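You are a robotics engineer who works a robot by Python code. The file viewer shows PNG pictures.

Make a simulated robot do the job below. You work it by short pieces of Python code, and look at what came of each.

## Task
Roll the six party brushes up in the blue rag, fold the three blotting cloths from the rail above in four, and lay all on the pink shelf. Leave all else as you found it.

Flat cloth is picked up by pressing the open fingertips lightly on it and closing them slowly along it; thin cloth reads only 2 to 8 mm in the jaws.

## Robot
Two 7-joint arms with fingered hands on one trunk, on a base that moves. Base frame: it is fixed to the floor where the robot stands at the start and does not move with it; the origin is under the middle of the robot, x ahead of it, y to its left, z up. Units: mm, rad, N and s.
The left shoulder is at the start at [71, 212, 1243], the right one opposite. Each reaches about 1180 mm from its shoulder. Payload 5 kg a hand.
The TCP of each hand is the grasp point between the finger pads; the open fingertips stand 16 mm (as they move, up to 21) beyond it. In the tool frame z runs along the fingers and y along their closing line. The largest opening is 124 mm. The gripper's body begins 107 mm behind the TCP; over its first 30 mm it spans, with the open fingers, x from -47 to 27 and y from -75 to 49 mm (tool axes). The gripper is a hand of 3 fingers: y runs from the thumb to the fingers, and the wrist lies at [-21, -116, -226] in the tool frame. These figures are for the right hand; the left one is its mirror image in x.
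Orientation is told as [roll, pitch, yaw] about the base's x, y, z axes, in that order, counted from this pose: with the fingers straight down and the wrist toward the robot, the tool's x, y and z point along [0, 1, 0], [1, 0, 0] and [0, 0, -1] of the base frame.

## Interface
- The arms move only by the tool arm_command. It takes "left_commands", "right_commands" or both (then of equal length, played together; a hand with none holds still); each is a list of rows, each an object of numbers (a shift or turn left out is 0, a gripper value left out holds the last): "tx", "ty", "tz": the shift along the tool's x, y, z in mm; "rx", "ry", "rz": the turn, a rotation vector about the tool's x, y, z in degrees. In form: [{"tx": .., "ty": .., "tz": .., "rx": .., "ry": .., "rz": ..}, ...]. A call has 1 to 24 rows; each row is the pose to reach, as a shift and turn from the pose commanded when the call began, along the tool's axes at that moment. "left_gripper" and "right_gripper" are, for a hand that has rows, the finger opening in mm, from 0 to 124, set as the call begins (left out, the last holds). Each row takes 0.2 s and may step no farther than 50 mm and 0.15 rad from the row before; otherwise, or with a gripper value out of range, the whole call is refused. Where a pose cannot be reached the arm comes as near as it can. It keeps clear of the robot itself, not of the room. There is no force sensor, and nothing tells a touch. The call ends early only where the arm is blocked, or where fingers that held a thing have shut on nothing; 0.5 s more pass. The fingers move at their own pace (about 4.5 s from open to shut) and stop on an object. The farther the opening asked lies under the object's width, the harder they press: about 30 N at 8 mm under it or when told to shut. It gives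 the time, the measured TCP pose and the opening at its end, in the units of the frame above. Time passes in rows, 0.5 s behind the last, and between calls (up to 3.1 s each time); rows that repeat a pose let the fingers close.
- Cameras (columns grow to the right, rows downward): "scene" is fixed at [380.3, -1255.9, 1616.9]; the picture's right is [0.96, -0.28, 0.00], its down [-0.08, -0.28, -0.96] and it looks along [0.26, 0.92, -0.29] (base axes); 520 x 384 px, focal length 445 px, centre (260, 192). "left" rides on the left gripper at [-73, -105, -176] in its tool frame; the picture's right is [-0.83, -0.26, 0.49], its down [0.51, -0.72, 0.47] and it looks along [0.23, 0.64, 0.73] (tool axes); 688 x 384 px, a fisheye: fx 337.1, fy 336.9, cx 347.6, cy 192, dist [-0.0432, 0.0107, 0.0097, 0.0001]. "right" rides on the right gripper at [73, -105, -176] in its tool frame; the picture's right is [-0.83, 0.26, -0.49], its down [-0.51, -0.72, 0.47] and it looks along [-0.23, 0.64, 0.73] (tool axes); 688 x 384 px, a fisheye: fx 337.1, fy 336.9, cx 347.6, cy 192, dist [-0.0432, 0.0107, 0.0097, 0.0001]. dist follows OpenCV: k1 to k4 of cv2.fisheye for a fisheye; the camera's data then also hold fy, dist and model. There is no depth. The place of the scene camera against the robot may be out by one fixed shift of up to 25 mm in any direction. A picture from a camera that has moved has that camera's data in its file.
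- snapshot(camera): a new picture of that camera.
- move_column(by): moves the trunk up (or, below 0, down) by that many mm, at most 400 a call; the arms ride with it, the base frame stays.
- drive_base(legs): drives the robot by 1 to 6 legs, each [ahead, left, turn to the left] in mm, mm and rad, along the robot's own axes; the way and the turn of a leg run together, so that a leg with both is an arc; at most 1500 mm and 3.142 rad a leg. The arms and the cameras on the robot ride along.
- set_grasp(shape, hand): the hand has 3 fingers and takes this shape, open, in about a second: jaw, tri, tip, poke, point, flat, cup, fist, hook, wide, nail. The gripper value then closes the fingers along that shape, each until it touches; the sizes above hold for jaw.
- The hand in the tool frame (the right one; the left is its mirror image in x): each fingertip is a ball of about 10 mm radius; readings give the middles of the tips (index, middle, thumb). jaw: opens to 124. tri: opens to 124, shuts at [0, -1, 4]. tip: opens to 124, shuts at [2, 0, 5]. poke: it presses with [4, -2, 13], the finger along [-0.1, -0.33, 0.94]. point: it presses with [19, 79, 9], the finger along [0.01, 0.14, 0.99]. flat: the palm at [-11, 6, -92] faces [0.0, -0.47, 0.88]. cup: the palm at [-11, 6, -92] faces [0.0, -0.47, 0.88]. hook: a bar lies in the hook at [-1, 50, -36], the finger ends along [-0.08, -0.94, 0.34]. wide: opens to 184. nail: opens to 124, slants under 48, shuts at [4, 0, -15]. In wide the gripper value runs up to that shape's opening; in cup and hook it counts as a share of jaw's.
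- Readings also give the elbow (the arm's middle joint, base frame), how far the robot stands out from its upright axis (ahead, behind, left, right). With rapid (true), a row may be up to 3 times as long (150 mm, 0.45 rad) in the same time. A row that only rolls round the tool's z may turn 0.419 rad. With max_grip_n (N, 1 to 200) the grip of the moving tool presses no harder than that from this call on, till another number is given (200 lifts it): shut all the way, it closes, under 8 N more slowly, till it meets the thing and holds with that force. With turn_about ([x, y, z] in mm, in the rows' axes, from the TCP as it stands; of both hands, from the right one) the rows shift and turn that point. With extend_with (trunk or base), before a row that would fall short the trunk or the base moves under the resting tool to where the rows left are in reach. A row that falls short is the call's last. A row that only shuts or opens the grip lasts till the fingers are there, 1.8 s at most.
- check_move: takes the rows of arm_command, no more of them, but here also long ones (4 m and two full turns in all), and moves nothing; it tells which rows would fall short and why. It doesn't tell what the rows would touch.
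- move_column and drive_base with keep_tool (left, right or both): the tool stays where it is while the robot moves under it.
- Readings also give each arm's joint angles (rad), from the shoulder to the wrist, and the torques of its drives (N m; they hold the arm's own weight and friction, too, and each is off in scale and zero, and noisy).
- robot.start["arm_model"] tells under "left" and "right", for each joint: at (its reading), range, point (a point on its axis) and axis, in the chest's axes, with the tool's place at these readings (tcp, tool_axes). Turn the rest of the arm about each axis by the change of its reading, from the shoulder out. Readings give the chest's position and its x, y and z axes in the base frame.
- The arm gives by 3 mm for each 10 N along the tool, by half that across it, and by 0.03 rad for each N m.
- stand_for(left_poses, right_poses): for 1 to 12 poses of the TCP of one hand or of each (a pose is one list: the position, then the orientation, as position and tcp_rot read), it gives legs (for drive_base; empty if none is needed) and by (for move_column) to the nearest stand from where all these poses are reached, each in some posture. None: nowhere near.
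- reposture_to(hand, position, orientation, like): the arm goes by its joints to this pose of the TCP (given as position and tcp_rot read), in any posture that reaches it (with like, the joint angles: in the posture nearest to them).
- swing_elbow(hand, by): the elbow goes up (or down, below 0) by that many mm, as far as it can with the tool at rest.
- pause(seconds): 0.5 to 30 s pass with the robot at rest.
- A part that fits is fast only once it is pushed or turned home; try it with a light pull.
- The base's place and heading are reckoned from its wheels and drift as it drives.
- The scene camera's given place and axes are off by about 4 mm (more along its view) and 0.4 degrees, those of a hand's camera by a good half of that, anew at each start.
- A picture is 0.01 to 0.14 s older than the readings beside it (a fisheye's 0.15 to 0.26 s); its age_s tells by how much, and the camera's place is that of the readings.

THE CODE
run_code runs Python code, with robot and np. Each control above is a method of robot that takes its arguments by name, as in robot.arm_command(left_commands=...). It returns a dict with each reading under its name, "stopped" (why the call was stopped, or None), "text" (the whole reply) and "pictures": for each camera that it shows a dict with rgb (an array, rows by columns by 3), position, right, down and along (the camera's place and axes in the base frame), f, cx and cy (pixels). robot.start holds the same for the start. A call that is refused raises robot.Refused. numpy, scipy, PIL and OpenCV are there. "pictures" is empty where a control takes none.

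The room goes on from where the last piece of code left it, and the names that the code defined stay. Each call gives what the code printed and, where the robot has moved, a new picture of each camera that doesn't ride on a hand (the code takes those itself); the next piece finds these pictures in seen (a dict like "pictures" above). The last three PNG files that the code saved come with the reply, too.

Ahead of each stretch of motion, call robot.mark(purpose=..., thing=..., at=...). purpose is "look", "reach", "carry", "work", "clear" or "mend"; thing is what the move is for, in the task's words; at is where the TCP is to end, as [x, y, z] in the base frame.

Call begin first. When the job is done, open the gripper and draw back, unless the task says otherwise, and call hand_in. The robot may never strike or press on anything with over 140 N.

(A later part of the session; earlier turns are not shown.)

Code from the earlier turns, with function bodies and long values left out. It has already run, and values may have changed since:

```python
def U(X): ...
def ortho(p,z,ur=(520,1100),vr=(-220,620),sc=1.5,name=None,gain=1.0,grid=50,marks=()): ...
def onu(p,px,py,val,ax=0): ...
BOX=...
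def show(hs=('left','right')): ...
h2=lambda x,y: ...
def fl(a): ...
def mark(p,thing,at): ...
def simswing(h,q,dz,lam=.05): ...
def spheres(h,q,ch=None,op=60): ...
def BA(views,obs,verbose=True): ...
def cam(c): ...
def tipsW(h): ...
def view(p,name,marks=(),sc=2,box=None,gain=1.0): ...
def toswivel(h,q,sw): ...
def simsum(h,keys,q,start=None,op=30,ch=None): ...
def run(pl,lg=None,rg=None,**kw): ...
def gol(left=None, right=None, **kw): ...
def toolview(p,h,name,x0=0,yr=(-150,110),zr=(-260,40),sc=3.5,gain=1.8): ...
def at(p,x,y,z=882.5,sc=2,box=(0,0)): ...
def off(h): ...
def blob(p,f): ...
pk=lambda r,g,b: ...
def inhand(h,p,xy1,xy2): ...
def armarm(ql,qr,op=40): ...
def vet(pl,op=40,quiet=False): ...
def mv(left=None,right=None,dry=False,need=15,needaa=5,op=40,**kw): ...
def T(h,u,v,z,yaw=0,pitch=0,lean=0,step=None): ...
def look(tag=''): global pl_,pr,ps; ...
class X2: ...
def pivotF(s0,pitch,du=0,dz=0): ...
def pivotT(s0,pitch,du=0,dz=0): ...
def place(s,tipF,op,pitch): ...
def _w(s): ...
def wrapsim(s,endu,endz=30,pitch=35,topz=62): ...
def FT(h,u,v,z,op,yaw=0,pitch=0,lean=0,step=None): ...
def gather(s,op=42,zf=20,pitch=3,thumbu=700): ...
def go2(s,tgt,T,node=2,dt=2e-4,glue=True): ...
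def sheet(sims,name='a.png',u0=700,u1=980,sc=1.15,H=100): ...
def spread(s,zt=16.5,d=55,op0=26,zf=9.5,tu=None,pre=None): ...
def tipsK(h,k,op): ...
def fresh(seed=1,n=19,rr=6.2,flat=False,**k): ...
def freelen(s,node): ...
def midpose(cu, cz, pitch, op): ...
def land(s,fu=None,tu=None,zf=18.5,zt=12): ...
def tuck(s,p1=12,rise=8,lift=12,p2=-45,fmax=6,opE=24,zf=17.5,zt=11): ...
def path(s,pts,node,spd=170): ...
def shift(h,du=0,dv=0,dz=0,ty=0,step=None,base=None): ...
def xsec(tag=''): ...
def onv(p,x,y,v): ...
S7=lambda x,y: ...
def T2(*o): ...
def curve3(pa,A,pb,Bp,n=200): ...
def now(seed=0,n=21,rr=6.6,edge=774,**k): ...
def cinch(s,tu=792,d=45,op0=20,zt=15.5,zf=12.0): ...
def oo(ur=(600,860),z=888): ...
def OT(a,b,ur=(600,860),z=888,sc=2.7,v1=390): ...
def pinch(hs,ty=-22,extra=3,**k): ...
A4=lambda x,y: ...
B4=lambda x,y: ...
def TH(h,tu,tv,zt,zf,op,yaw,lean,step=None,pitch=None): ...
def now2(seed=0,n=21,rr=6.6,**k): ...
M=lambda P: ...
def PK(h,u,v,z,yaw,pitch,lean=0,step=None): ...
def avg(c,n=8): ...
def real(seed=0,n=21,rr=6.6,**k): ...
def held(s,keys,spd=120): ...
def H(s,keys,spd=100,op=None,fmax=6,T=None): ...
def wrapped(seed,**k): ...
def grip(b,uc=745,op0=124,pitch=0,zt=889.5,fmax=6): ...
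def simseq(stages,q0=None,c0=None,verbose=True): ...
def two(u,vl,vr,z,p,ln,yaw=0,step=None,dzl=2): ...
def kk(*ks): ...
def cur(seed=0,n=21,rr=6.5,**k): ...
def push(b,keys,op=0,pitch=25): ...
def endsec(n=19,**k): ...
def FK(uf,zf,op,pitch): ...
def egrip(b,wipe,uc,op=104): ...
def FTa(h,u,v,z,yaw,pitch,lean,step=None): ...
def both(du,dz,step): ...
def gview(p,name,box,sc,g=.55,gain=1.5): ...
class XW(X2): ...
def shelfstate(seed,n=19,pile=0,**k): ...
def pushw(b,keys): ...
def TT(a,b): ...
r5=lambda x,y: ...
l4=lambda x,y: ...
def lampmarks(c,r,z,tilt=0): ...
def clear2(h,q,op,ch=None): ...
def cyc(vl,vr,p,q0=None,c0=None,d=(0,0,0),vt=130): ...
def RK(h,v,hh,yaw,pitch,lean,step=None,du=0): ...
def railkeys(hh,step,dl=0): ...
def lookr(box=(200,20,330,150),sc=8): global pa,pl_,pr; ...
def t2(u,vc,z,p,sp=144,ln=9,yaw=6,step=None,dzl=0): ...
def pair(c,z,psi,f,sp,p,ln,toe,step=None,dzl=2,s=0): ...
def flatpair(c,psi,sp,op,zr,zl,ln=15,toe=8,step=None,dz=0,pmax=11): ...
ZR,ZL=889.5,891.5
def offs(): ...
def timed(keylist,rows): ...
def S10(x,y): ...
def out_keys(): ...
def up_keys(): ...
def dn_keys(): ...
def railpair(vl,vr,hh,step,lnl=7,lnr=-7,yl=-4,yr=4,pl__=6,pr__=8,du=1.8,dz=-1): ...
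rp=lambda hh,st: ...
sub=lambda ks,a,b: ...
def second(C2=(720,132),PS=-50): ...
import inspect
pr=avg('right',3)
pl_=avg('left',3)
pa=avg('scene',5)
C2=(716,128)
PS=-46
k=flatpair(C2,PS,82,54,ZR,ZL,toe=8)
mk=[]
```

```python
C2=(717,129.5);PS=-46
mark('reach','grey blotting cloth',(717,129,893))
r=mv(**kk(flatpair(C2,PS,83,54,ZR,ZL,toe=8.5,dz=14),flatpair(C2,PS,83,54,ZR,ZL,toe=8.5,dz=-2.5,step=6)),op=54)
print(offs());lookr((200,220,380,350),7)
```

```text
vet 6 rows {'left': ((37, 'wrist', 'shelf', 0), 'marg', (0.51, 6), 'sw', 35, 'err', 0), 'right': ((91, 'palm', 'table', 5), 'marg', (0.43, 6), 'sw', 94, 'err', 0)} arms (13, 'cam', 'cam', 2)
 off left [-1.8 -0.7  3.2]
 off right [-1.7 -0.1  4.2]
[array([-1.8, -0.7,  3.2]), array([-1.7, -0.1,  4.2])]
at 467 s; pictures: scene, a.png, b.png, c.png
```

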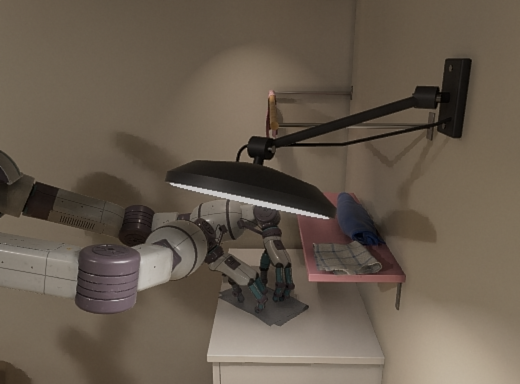

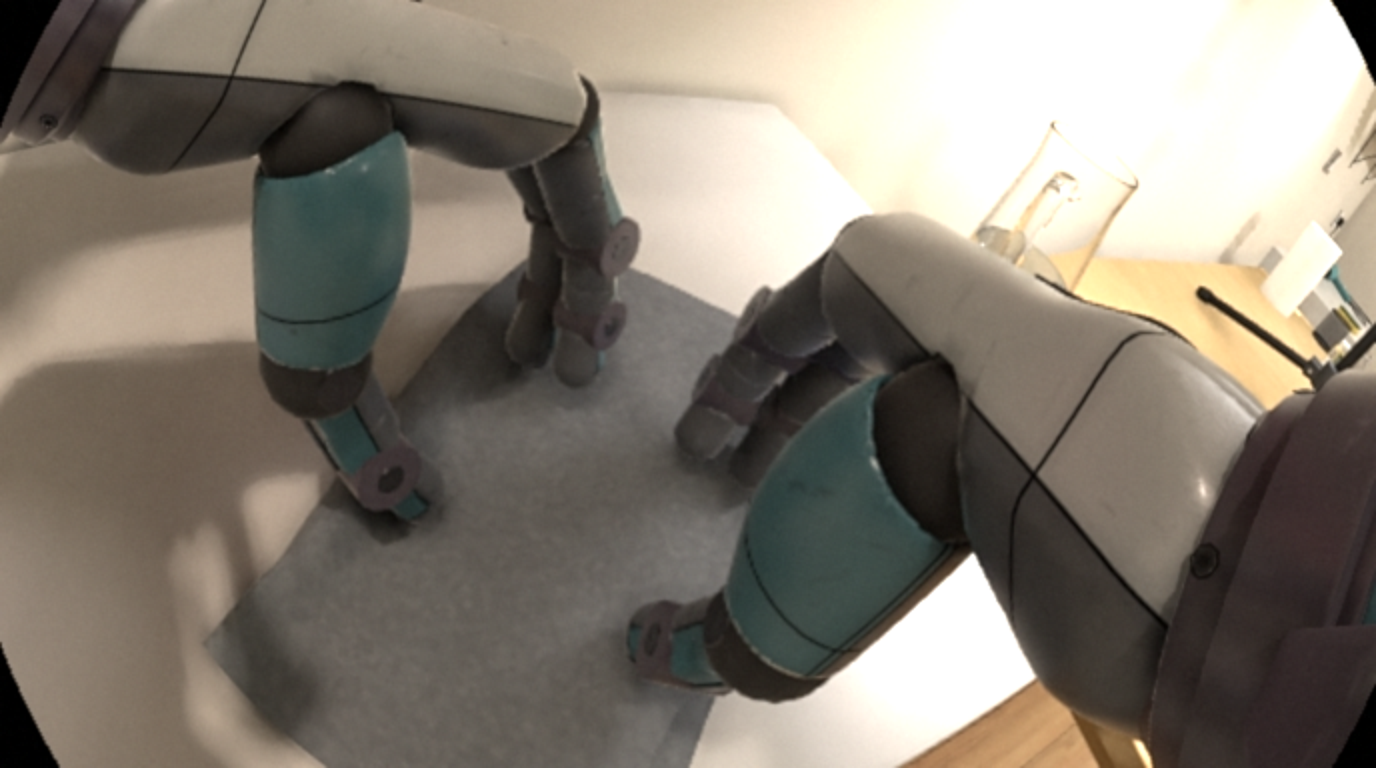

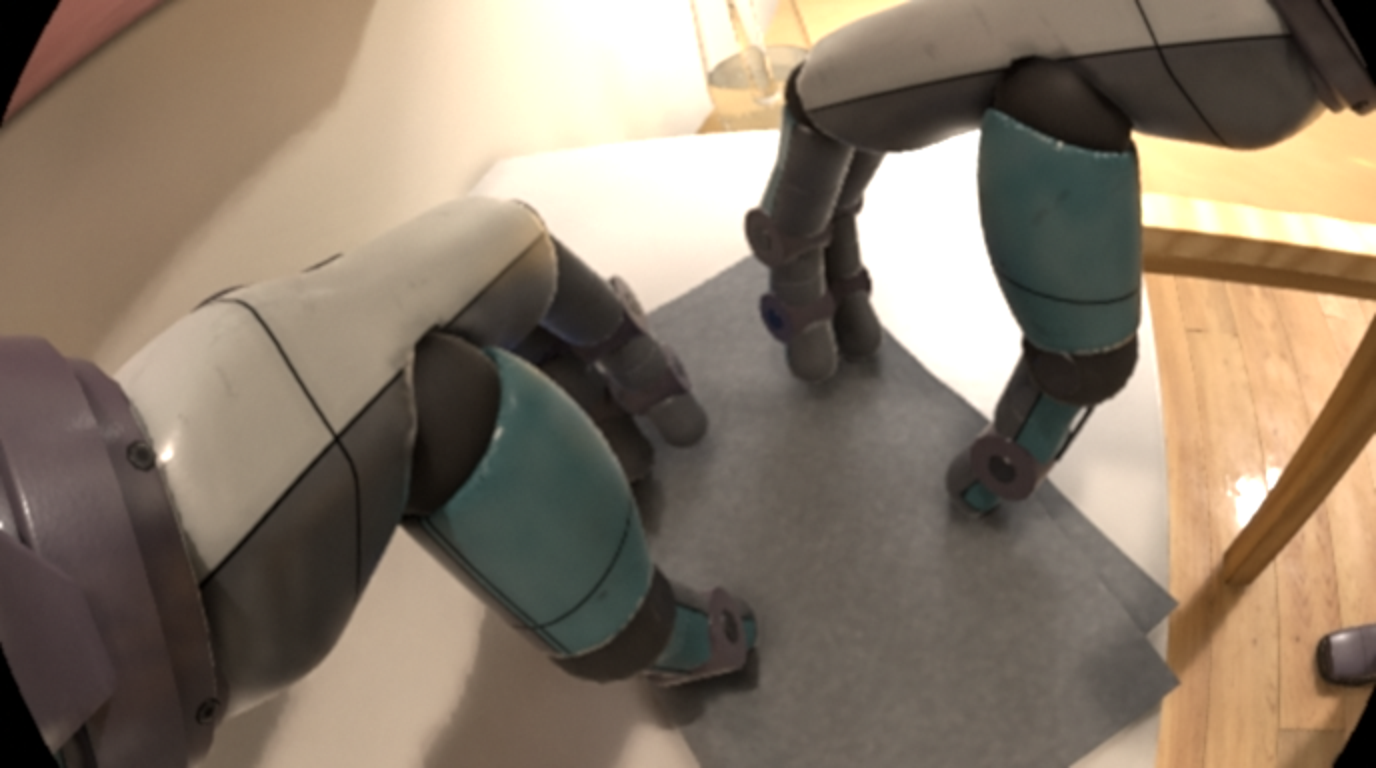

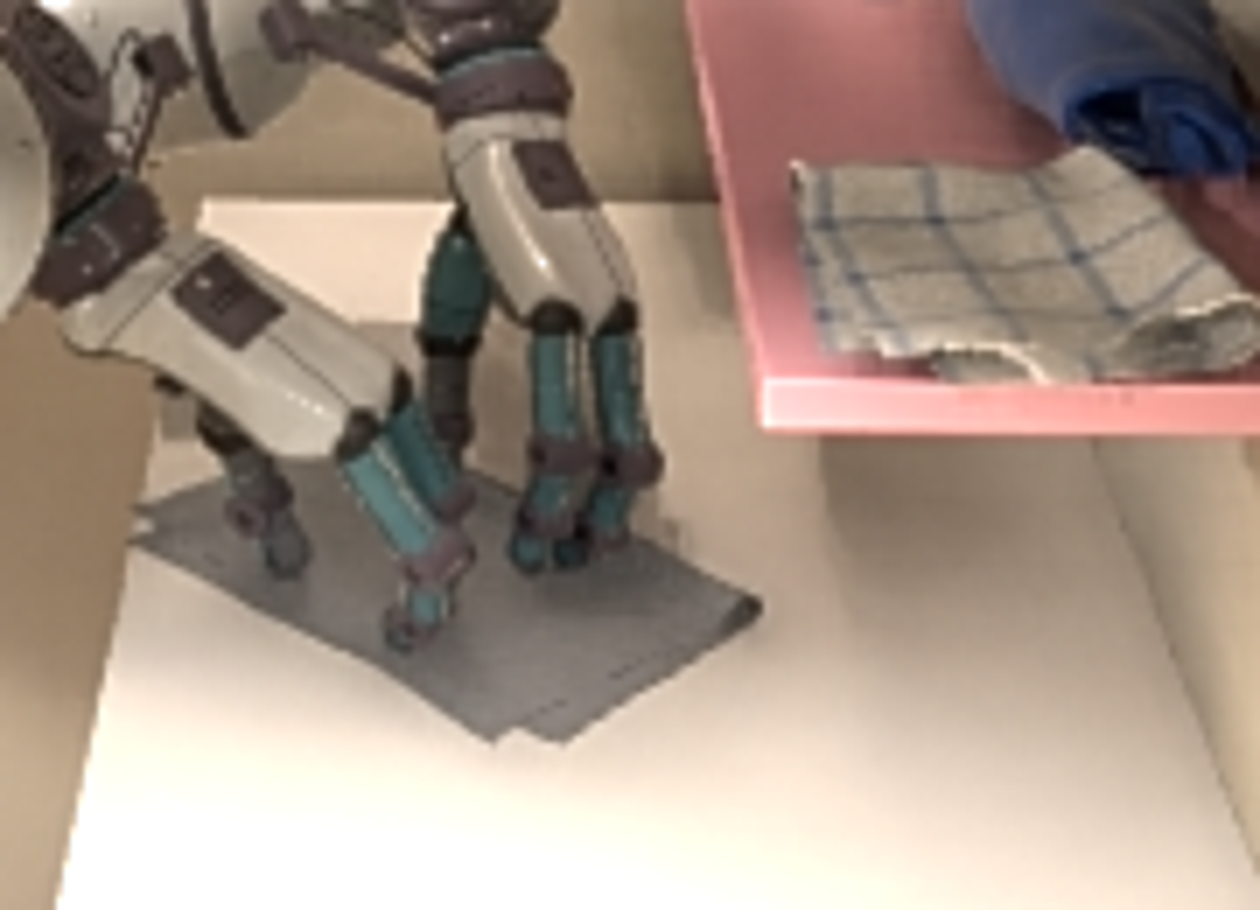

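```python
mark('work','grey blotting cloth',(717,129,893))
fp=lambda op,dz,**k:flatpair(C2,PS,83,op,ZR,ZL,toe=8.5,dz=dz,**k)
r=run(timed([fp(28,-2),fp(10,-1.5),fp(8,0)],[5,3,3]),lg=0,rg=0,max_grip_n=15)
print(offs());show();lookr((200,220,380,350),7)
```

```text
off left [-1.8 -0.9  1.9]
 off right [-1.4  0.   3.6]
[array([-1.8, -0.9,  1.9]), array([-1.4,  0. ,  3.6])]
left tcp [745.  157.4 899.3] ypl [-54.5  10.8  15.1] w 0.0 q [ 1.5   0.22 -0.51  0.86  1.35 -1.41 -0.82] sw 32 elb [ 282.  332. 1029.] (58, 'thumb', 'table')
right tcp [685.7 100.7 899. ] ypl [-37.3  10.9 -15. ] w 0.0 q [ 1.93  0.34 -1.77  1.6   0.63 -1.61  2.25] sw 96 elb [ 428. -291. 1188.] (59, 'thumb', 'table')
t 469.8 stopped None base [-155.2, 0.5, -0.132] chest [-106.5, -7.1, 1253.5] [-438.0, 126.0]
at 470 s; pictures: scene, a.png, b.png, c.png
```

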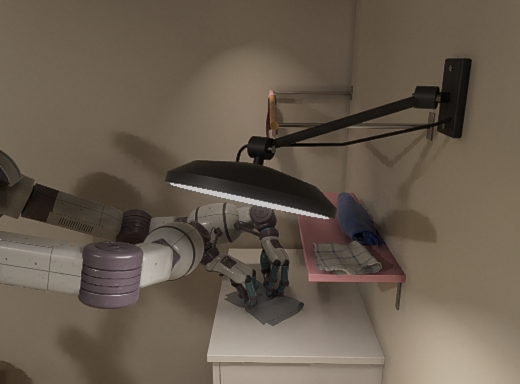

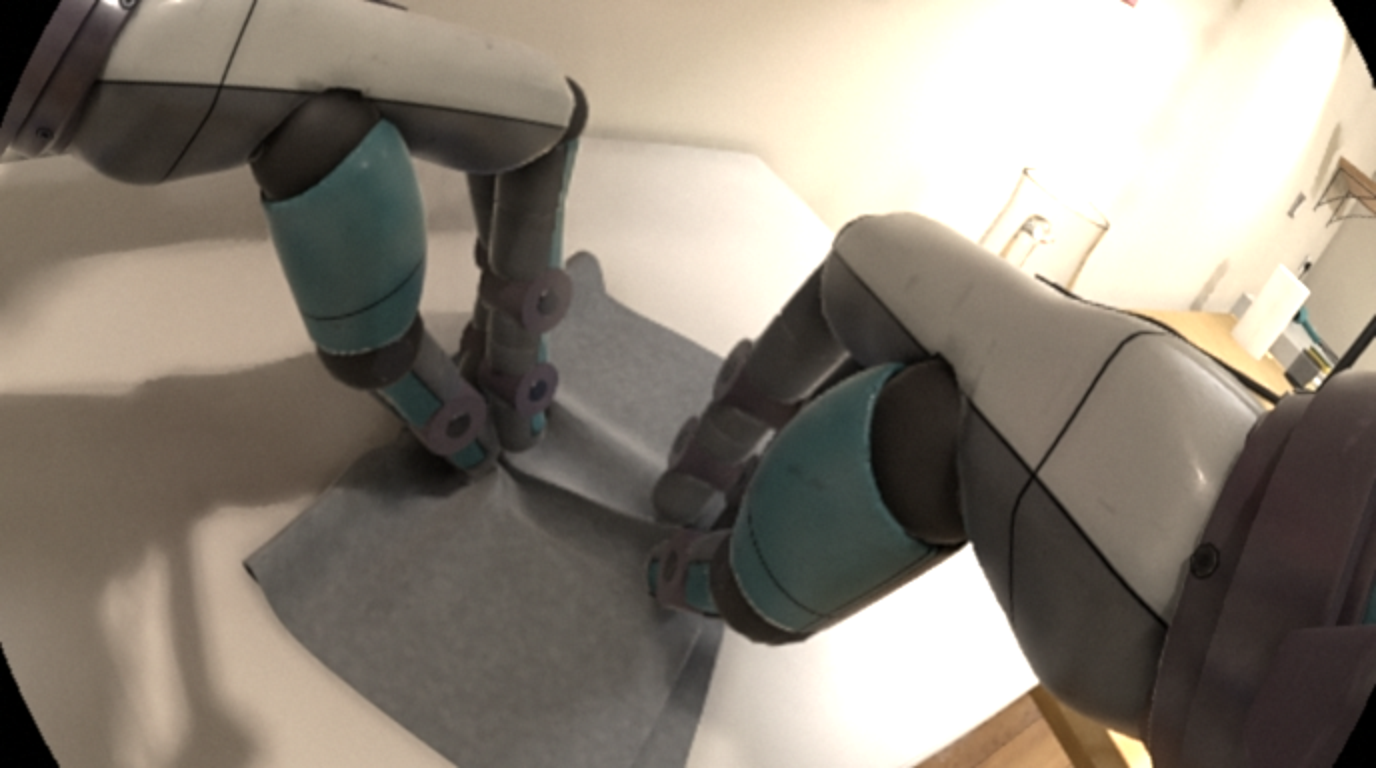

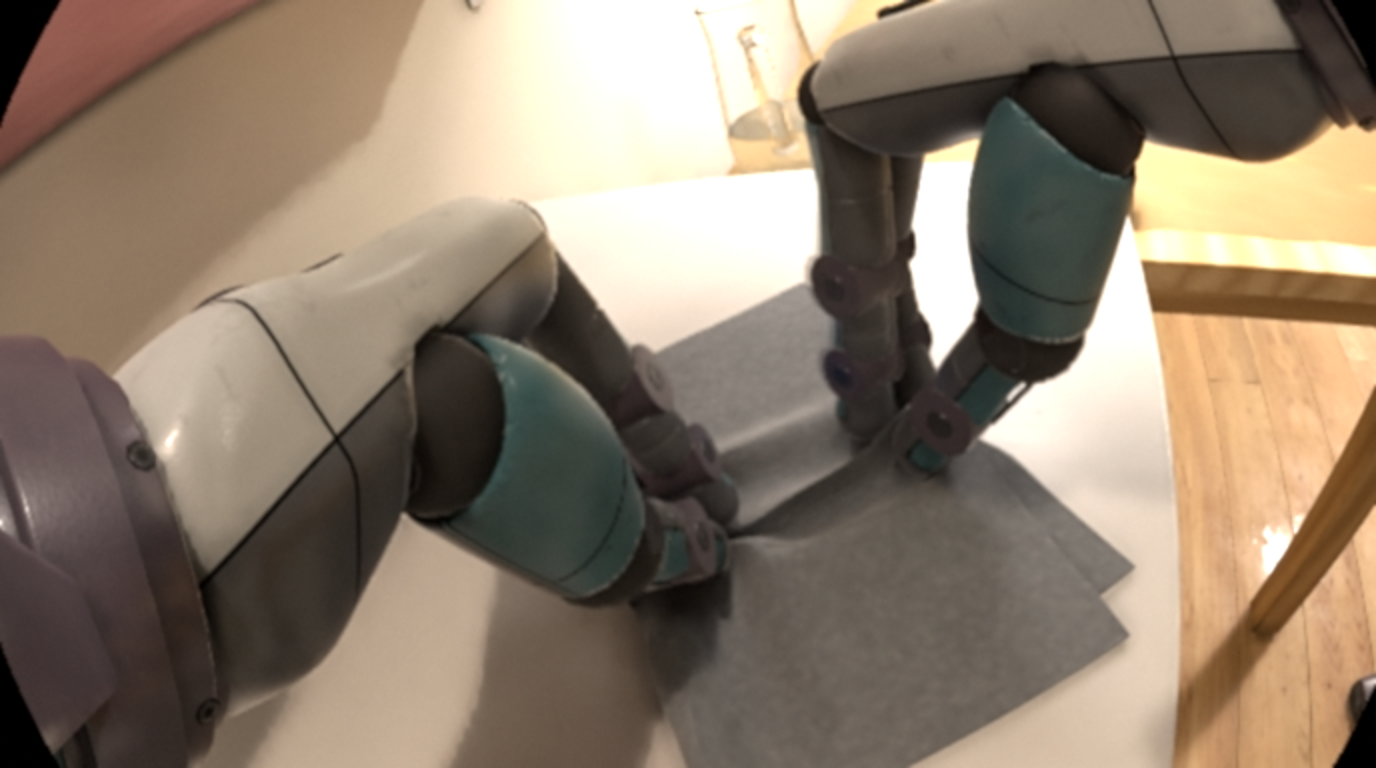

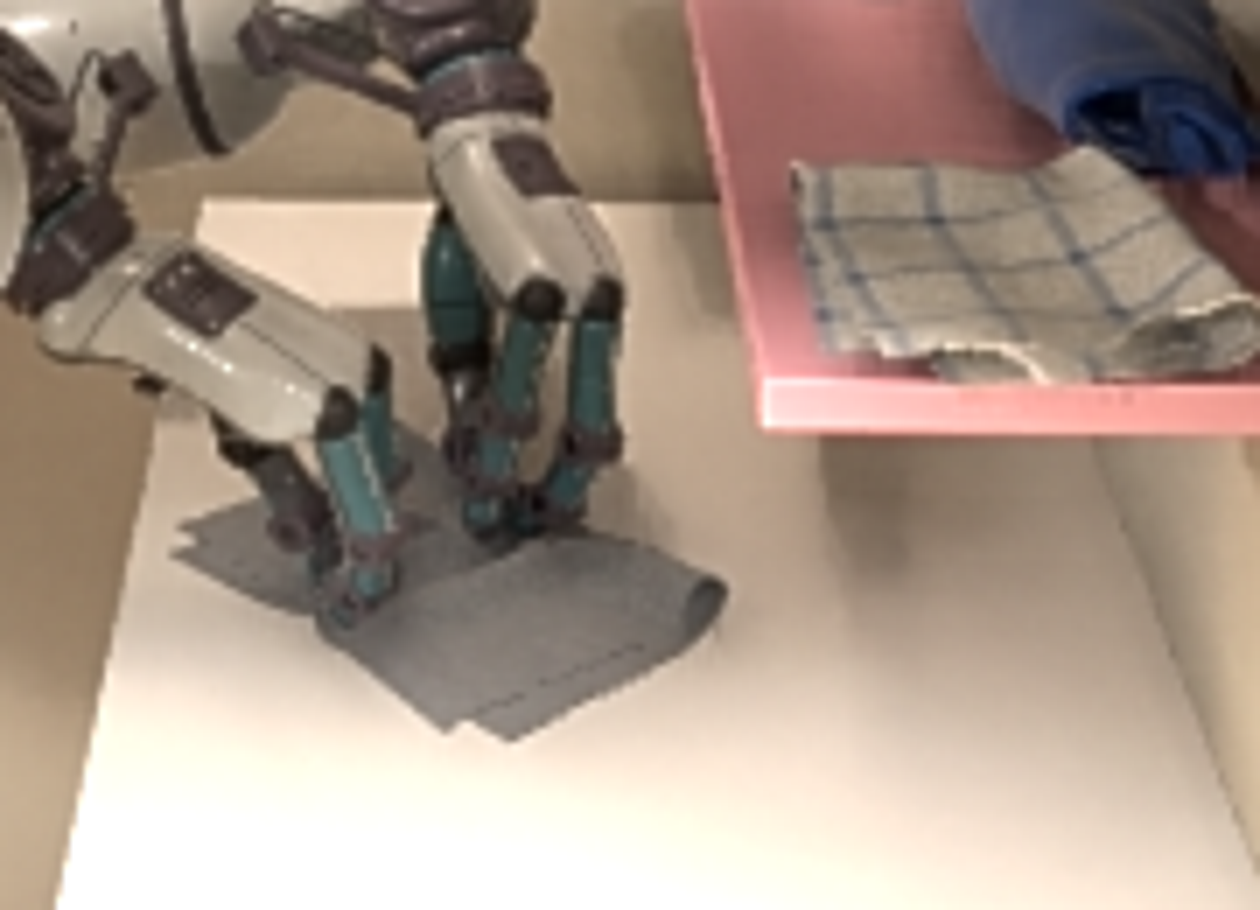

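```python
mark('work','grey blotting cloth',(717,129,945))
r=mv(**kk(pair(C2,915,PS,0,83,11,15,8.5,8),pair(C2,948,PS,0,84,13,15,9,14)),op=10,smooth=1)
show();lookr((200,220,380,350),7)
```

```text
vet 6 rows {'left': ((50, 'palm', 'shelf', 5), 'marg', (0.57, 6), 'sw', 31, 'err', 0), 'right': ((97, 'palm', 'table', 0), 'marg', (0.34, 6), 'sw', 96, 'err', 0)} arms (19, 'cam', 'cam', 0)
left tcp [746.  157.6 950.9] ypl [-55.   12.7  15. ] w 0.0 q [ 1.53  0.25 -0.5   0.91  1.39 -1.44 -0.77] sw 32 elb [ 286.  342. 1042.] (49, 'palm', 'shelf')
right tcp [686.   99.6 949.1] ypl [-37.2  12.9 -15. ] w 0.0 q [ 2.    0.34 -1.76  1.64  0.66 -1.66  2.23] sw 97 elb [ 430. -293. 1220.] (108, 'thumb', 'table')
t 472.0 stopped None base [-155.2, 0.5, -0.132] chest [-105.5, -7.1, 1252.3] [-438.0, 126.0]
at 472 s; pictures: scene, a.png, b.png, c.png
```

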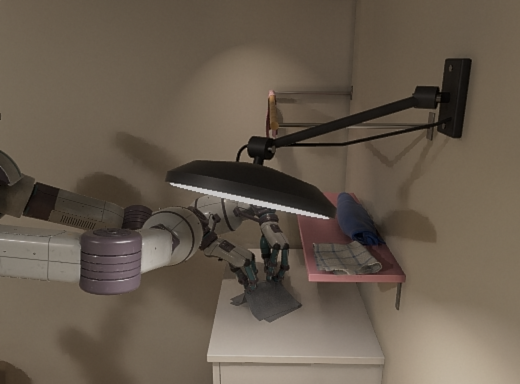

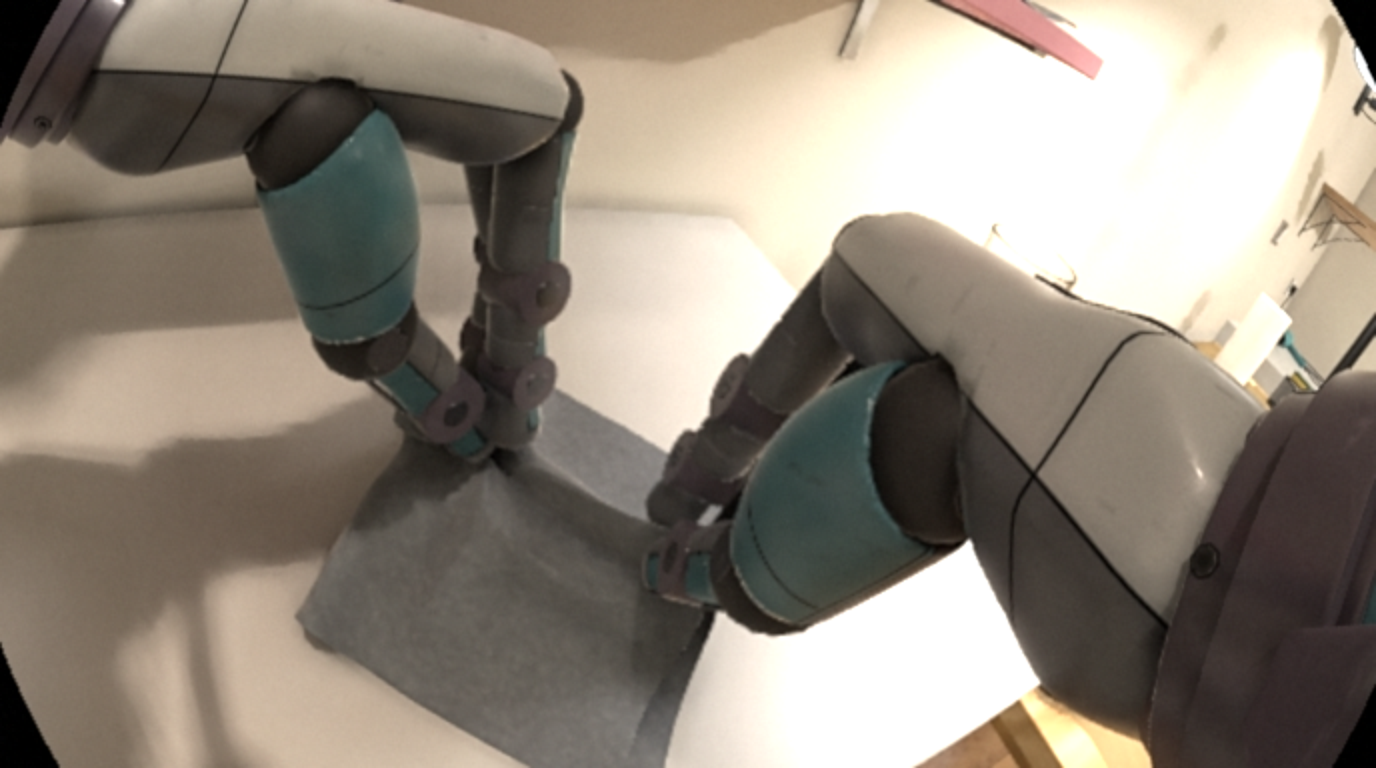

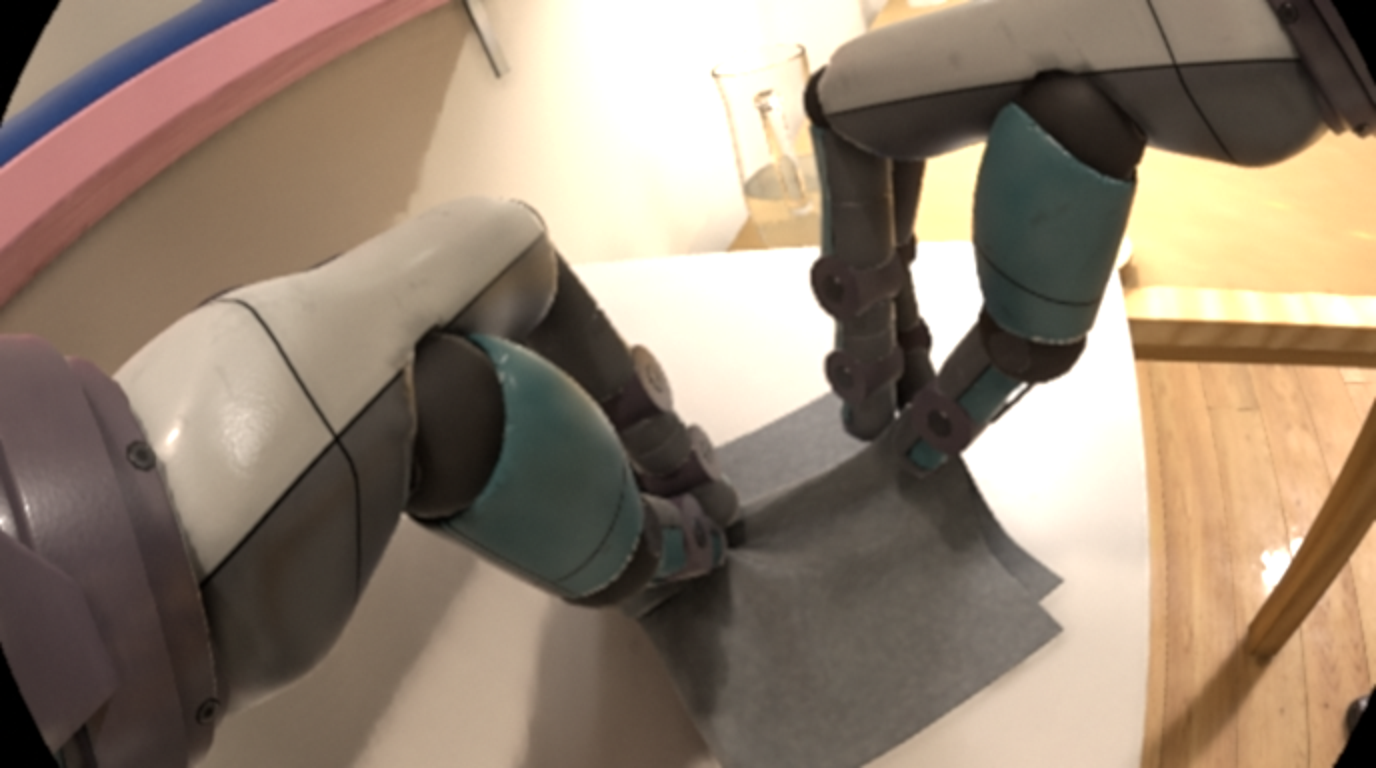

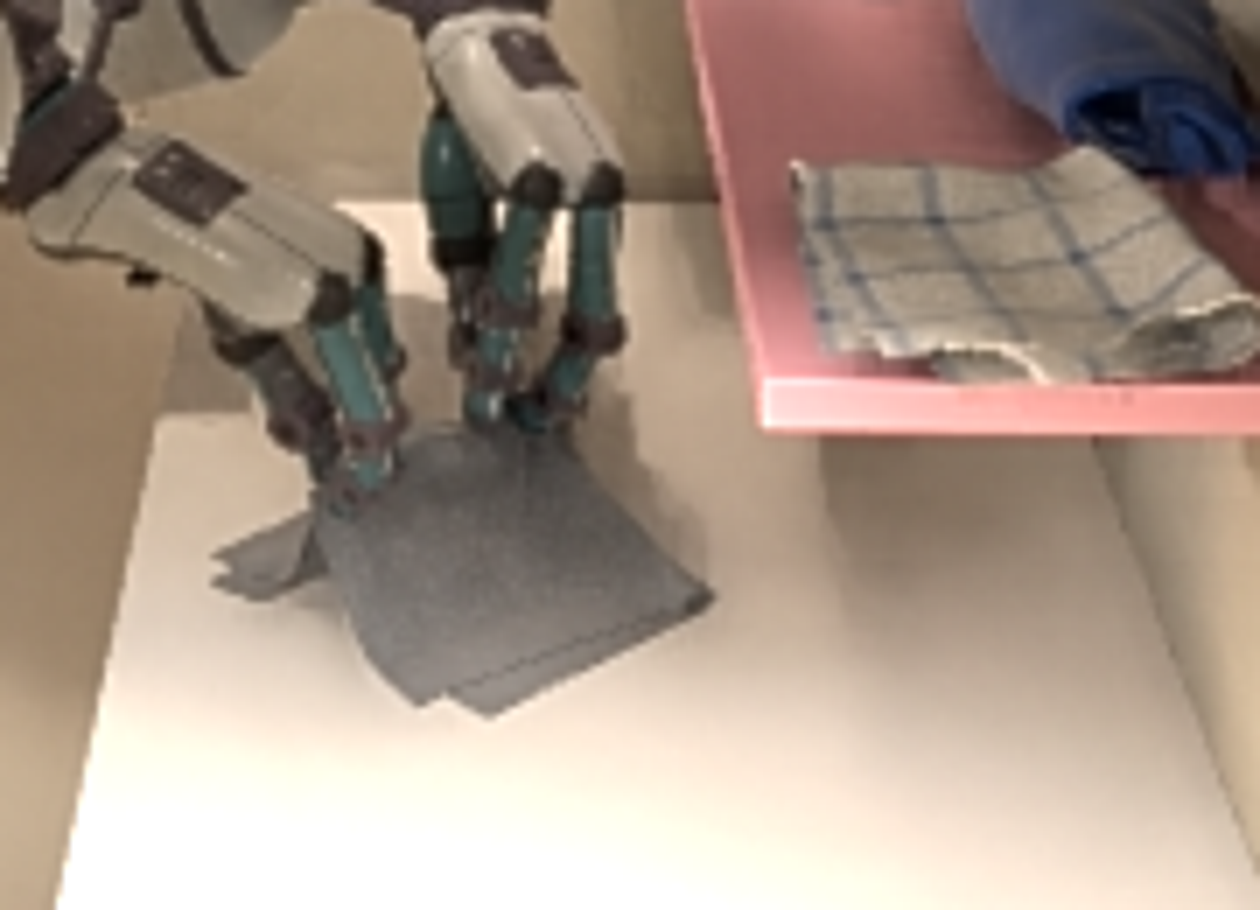

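```python
VS=335
ks=kk(pair((712,135),985,PS,0,85,17,15,9.5,22),pair((700,140),1030,-44,0,86,22,15,10,26),pair((690,158),1068,-27,0,86,28,15,10,30),pair((700,230),1150,-10,0,86,44,14,9,34),pair((735,315),1198,0,0,86,54,13,9,34),pair((760,VS),1200,0,0,86,55,13,9,30))
pl,Q=mv(**ks,op=10,dry=True)
```

```text
vet 15 rows {'left': ((32, 'wrist', 'leftwall', 14), 'marg', (0.56, 6), 'sw', 21, 'err', 0), 'right': ((58, 'palm', 'c_pink', 14), 'marg', (0.26, 6), 'sw', 109, 'err', 0)} arms (26, 'cam', 'cam', 0)
 check: every row is in reach
left fingertips at the last pose, as now bent (base frame): [[835.0, 126.0, 1203.0], [851.0, 145.0, 1202.0], [836.0, 138.0, 1194.0]]
right fingertips at the last pose, as now bent (base frame): [[819.0, 64.0, 1204.0], [819.0, 41.0, 1199.0], [807.0, 58.0, 1187.0]]
at 472 s; pictures: scene
```

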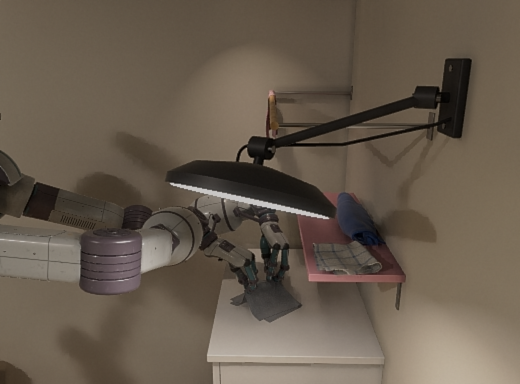

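```python
mark('carry','grey blotting cloth',(760,VS,1200))
r=mv(**ks,op=10)
show();lookr((220,170,400,320),6)
```

```text
vet 15 rows {'left': ((32, 'wrist', 'leftwall', 14), 'marg', (0.56, 6), 'sw', 21, 'err', 0), 'right': ((58, 'palm', 'c_pink', 14), 'marg', (0.26, 6), 'sw', 109, 'err', 0)} arms (26, 'cam', 'cam', 0)
 off right [-1.6  0.2 -0.6]
left tcp [ 759.1  377.3 1201.8] ypl [-9.  54.9 13.4] w 0.0 q [ 1.26  0.45 -0.08  1.51  1.16 -0.78 -0.36] sw 21 elb [179. 432. 967.] (32, 'wrist', 'leftwall')
right tcp [ 758.4  292.2 1199.4] ypl [  9.4  54.8 -12.6] w 0.0 q [ 2.25  0.22 -1.88  1.52  0.04 -1.1   2.  ] sw 109 elb [ 425. -235. 1331.] (58, 'palm', 'c_pink')
t 476.3 stopped None base [-155.2, 0.5, -0.132] chest [-105.4, -7.3, 1253.0] [-438.0, 126.0]
at 477 s; pictures: scene, a.png, b.png, c.png
```

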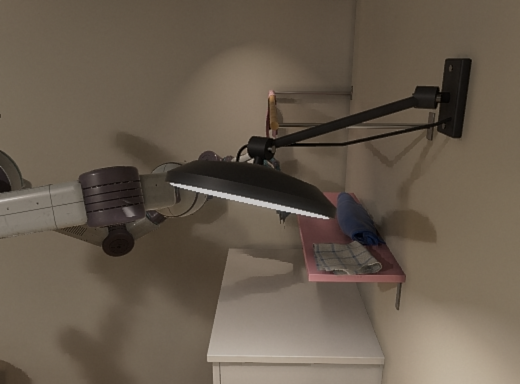

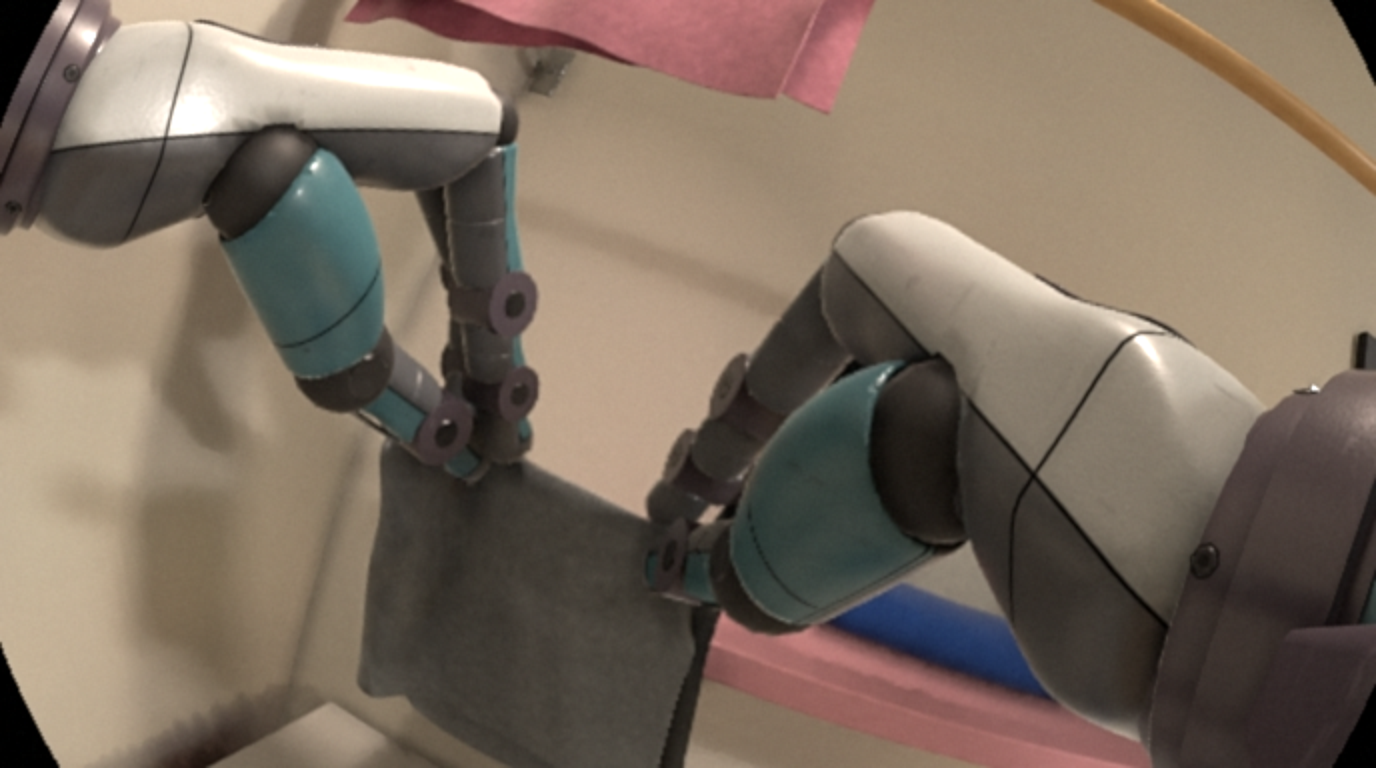

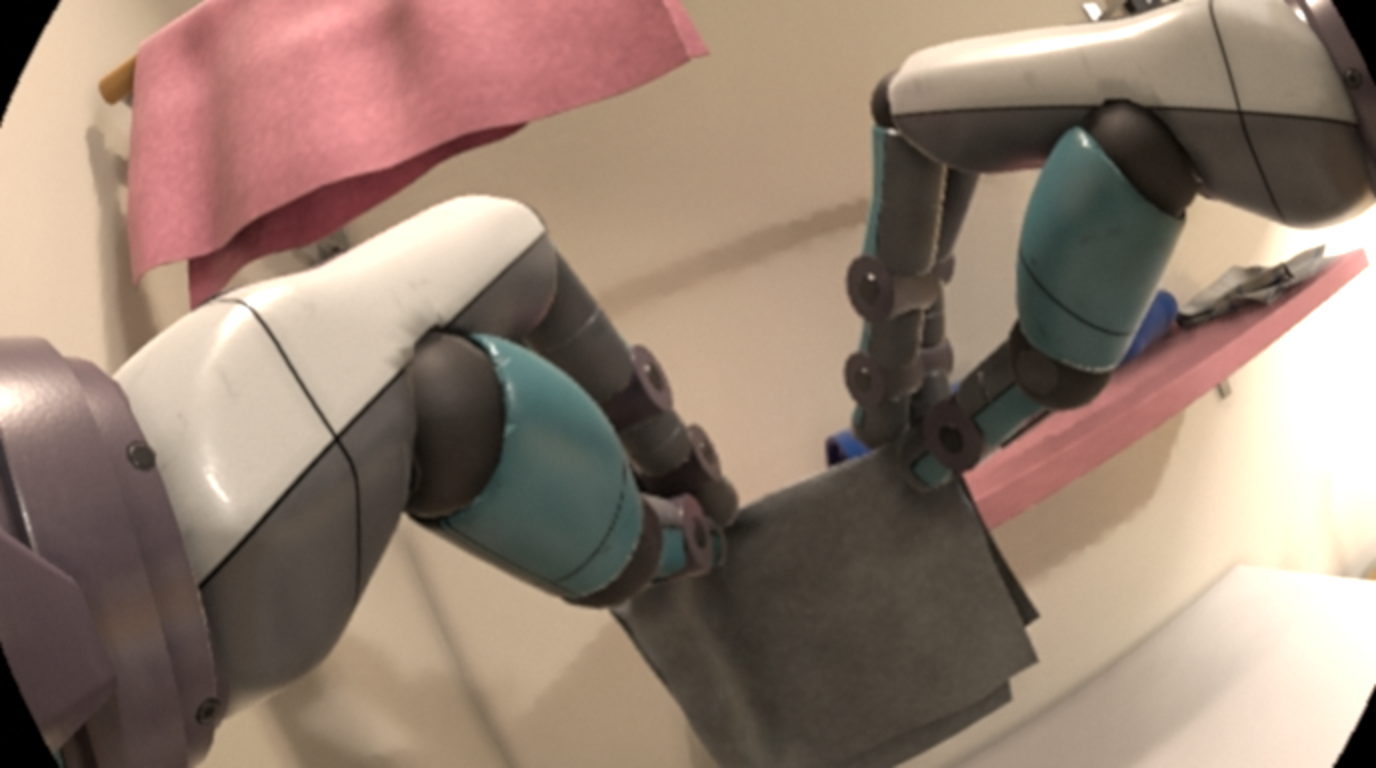

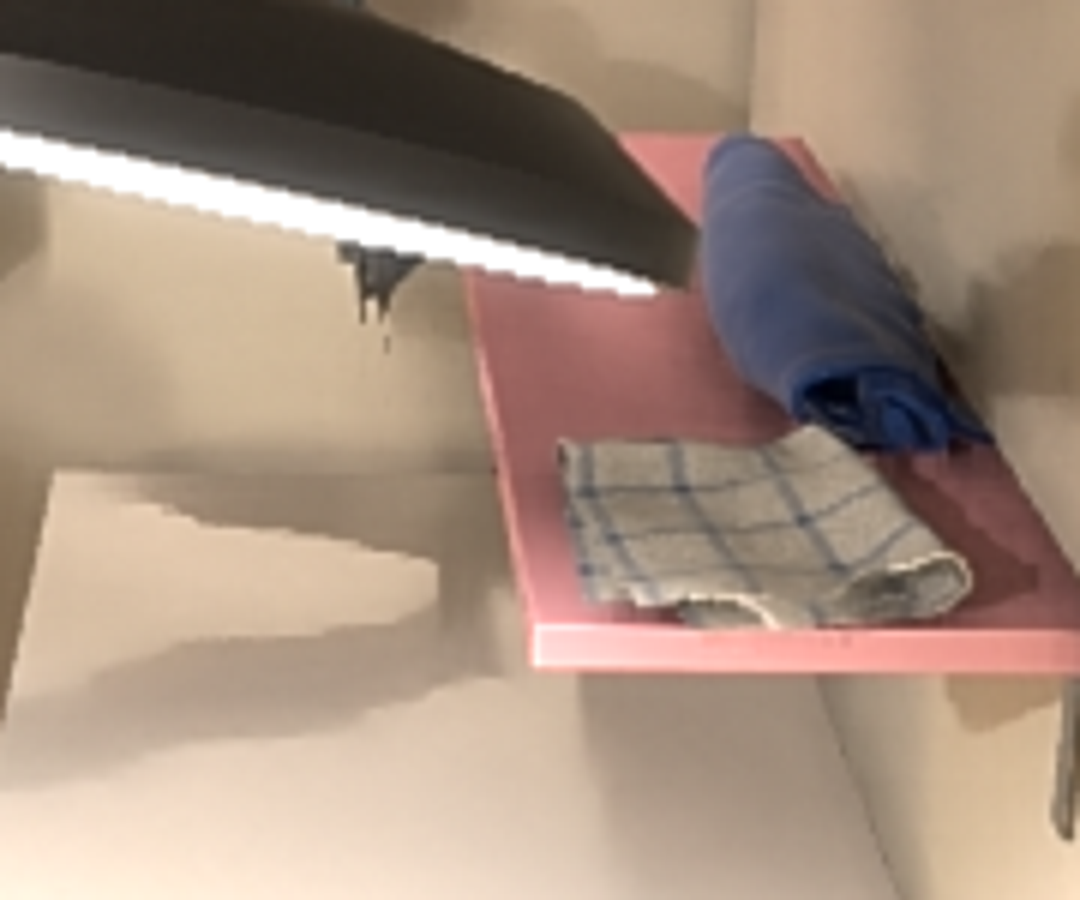

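```python
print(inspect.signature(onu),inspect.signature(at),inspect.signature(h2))
for nm,p,pts in (('R',pr,[(383,443),(360,680),(715,612),(695,648),(405,697)]),('L',pl_,[(610,610),(1040,617),(1039,660),(1010,698),(1025,627),(966,482),(712,766)])):
    for q in pts: print(nm,q,np.round(onu(p,*h2(*q),760),0),np.round(onu(p,*h2(*q),750),0))
print('pink')
print(TT((832,112),(708,54)),TT((776,98),(690,57)))
PINKR,PINKL=pr,pl_
view(pr,'a.png',sc=5,box=(160,0,460,80),gain=1.3);view(pl_,'b.png',sc=4,box=(40,0,380,170),gain=1.2)
```

```text
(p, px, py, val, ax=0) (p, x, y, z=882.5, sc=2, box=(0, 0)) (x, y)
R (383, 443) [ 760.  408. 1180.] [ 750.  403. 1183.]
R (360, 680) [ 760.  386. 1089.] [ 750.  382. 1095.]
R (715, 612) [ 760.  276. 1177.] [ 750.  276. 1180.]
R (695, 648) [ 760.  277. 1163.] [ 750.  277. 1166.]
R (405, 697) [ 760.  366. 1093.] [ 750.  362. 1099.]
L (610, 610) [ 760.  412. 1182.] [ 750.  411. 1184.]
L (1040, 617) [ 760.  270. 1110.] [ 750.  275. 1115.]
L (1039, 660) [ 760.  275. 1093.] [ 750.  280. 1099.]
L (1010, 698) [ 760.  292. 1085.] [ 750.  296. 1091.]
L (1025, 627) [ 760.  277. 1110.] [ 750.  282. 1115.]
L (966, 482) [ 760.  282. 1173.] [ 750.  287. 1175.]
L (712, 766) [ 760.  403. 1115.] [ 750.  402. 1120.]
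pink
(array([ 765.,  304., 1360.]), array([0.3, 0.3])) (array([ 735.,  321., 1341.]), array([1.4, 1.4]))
at 477 s; pictures: a.png, b.png
```

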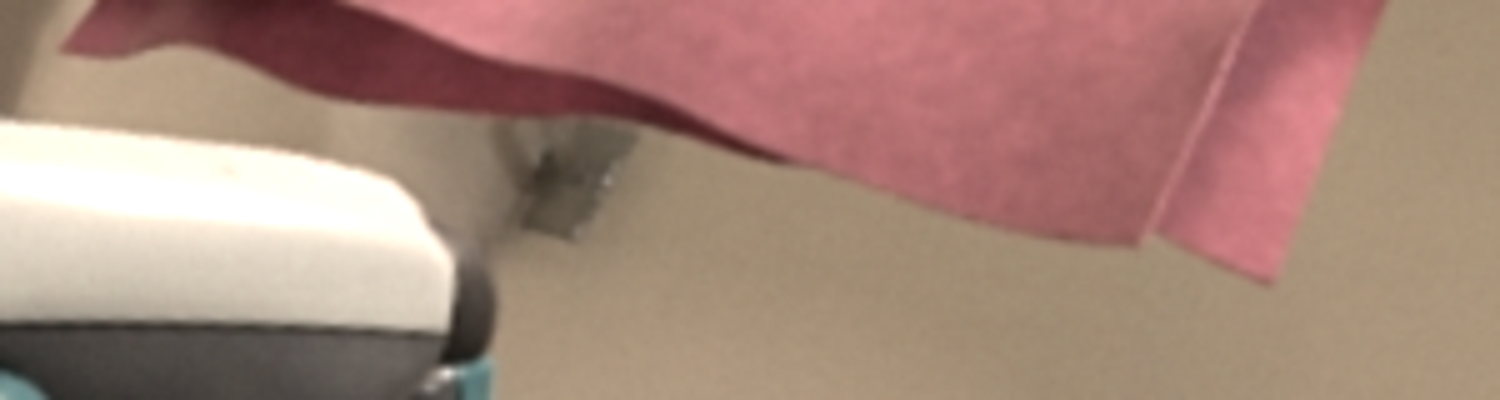

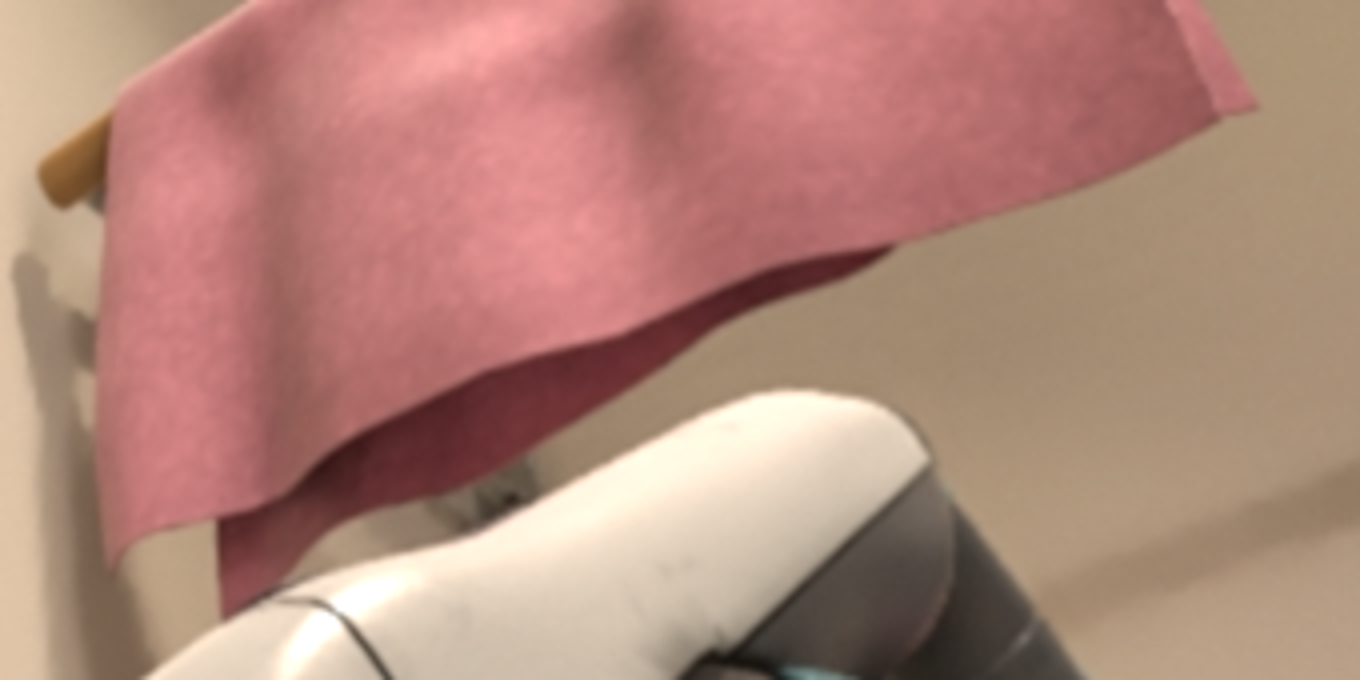

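```python
print(np.round(onu(pr,*h2(345,20),755)),np.round(onu(pr,*h2(345,20),765)),np.round(onu(pl_,*h2(135,284),738)),np.round(onu(pl_,*h2(135,284),730)),np.round(onu(pl_,*h2(138,52),740)))
VS=331
ks=kk(pair((830,VS),1200,0,0,86,55,13,9,26),pair((900,VS),1189,0,0,86,54,13,9,20),pair((948,VS),1176,0,0,86,50,13,9,14))
pl,Q=mv(**ks,op=10,dry=True)
ortho(pa,1150,ur=(780,1080),vr=(-260,460),sc=1.8,name='a.png',gain=1.8);
```

```text
[ 755.  528. 1338.] [ 765.  539. 1344.] [ 738.  548. 1355.] [ 730.  541. 1350.] [ 740.  544. 1480.]
 vet 12 rows {'left': ((23, 'palm', 'c_pink', 2), 'marg', (0.62, 4), 'sw', 13, 'err', 0), 'right': ((28, 'thumb', 'shelf', 11), 'marg', (0.42, 2), 'sw', 110, 'err', 0)} arms (34, 'cam', 'cam', 8)
 check: every row is in reach
left fingertips at the last pose, as now bent (base frame): [[1013.0, 67.0, 1179.0], [1028.0, 87.0, 1178.0], [1013.0, 79.0, 1170.0]]
right fingertips at the last pose, as now bent (base frame): [[998.0, 5.0, 1179.0], [997.0, -19.0, 1174.0], [985.0, 0.0, 1164.0]]
at 477 s; pictures: scene, a.png
```

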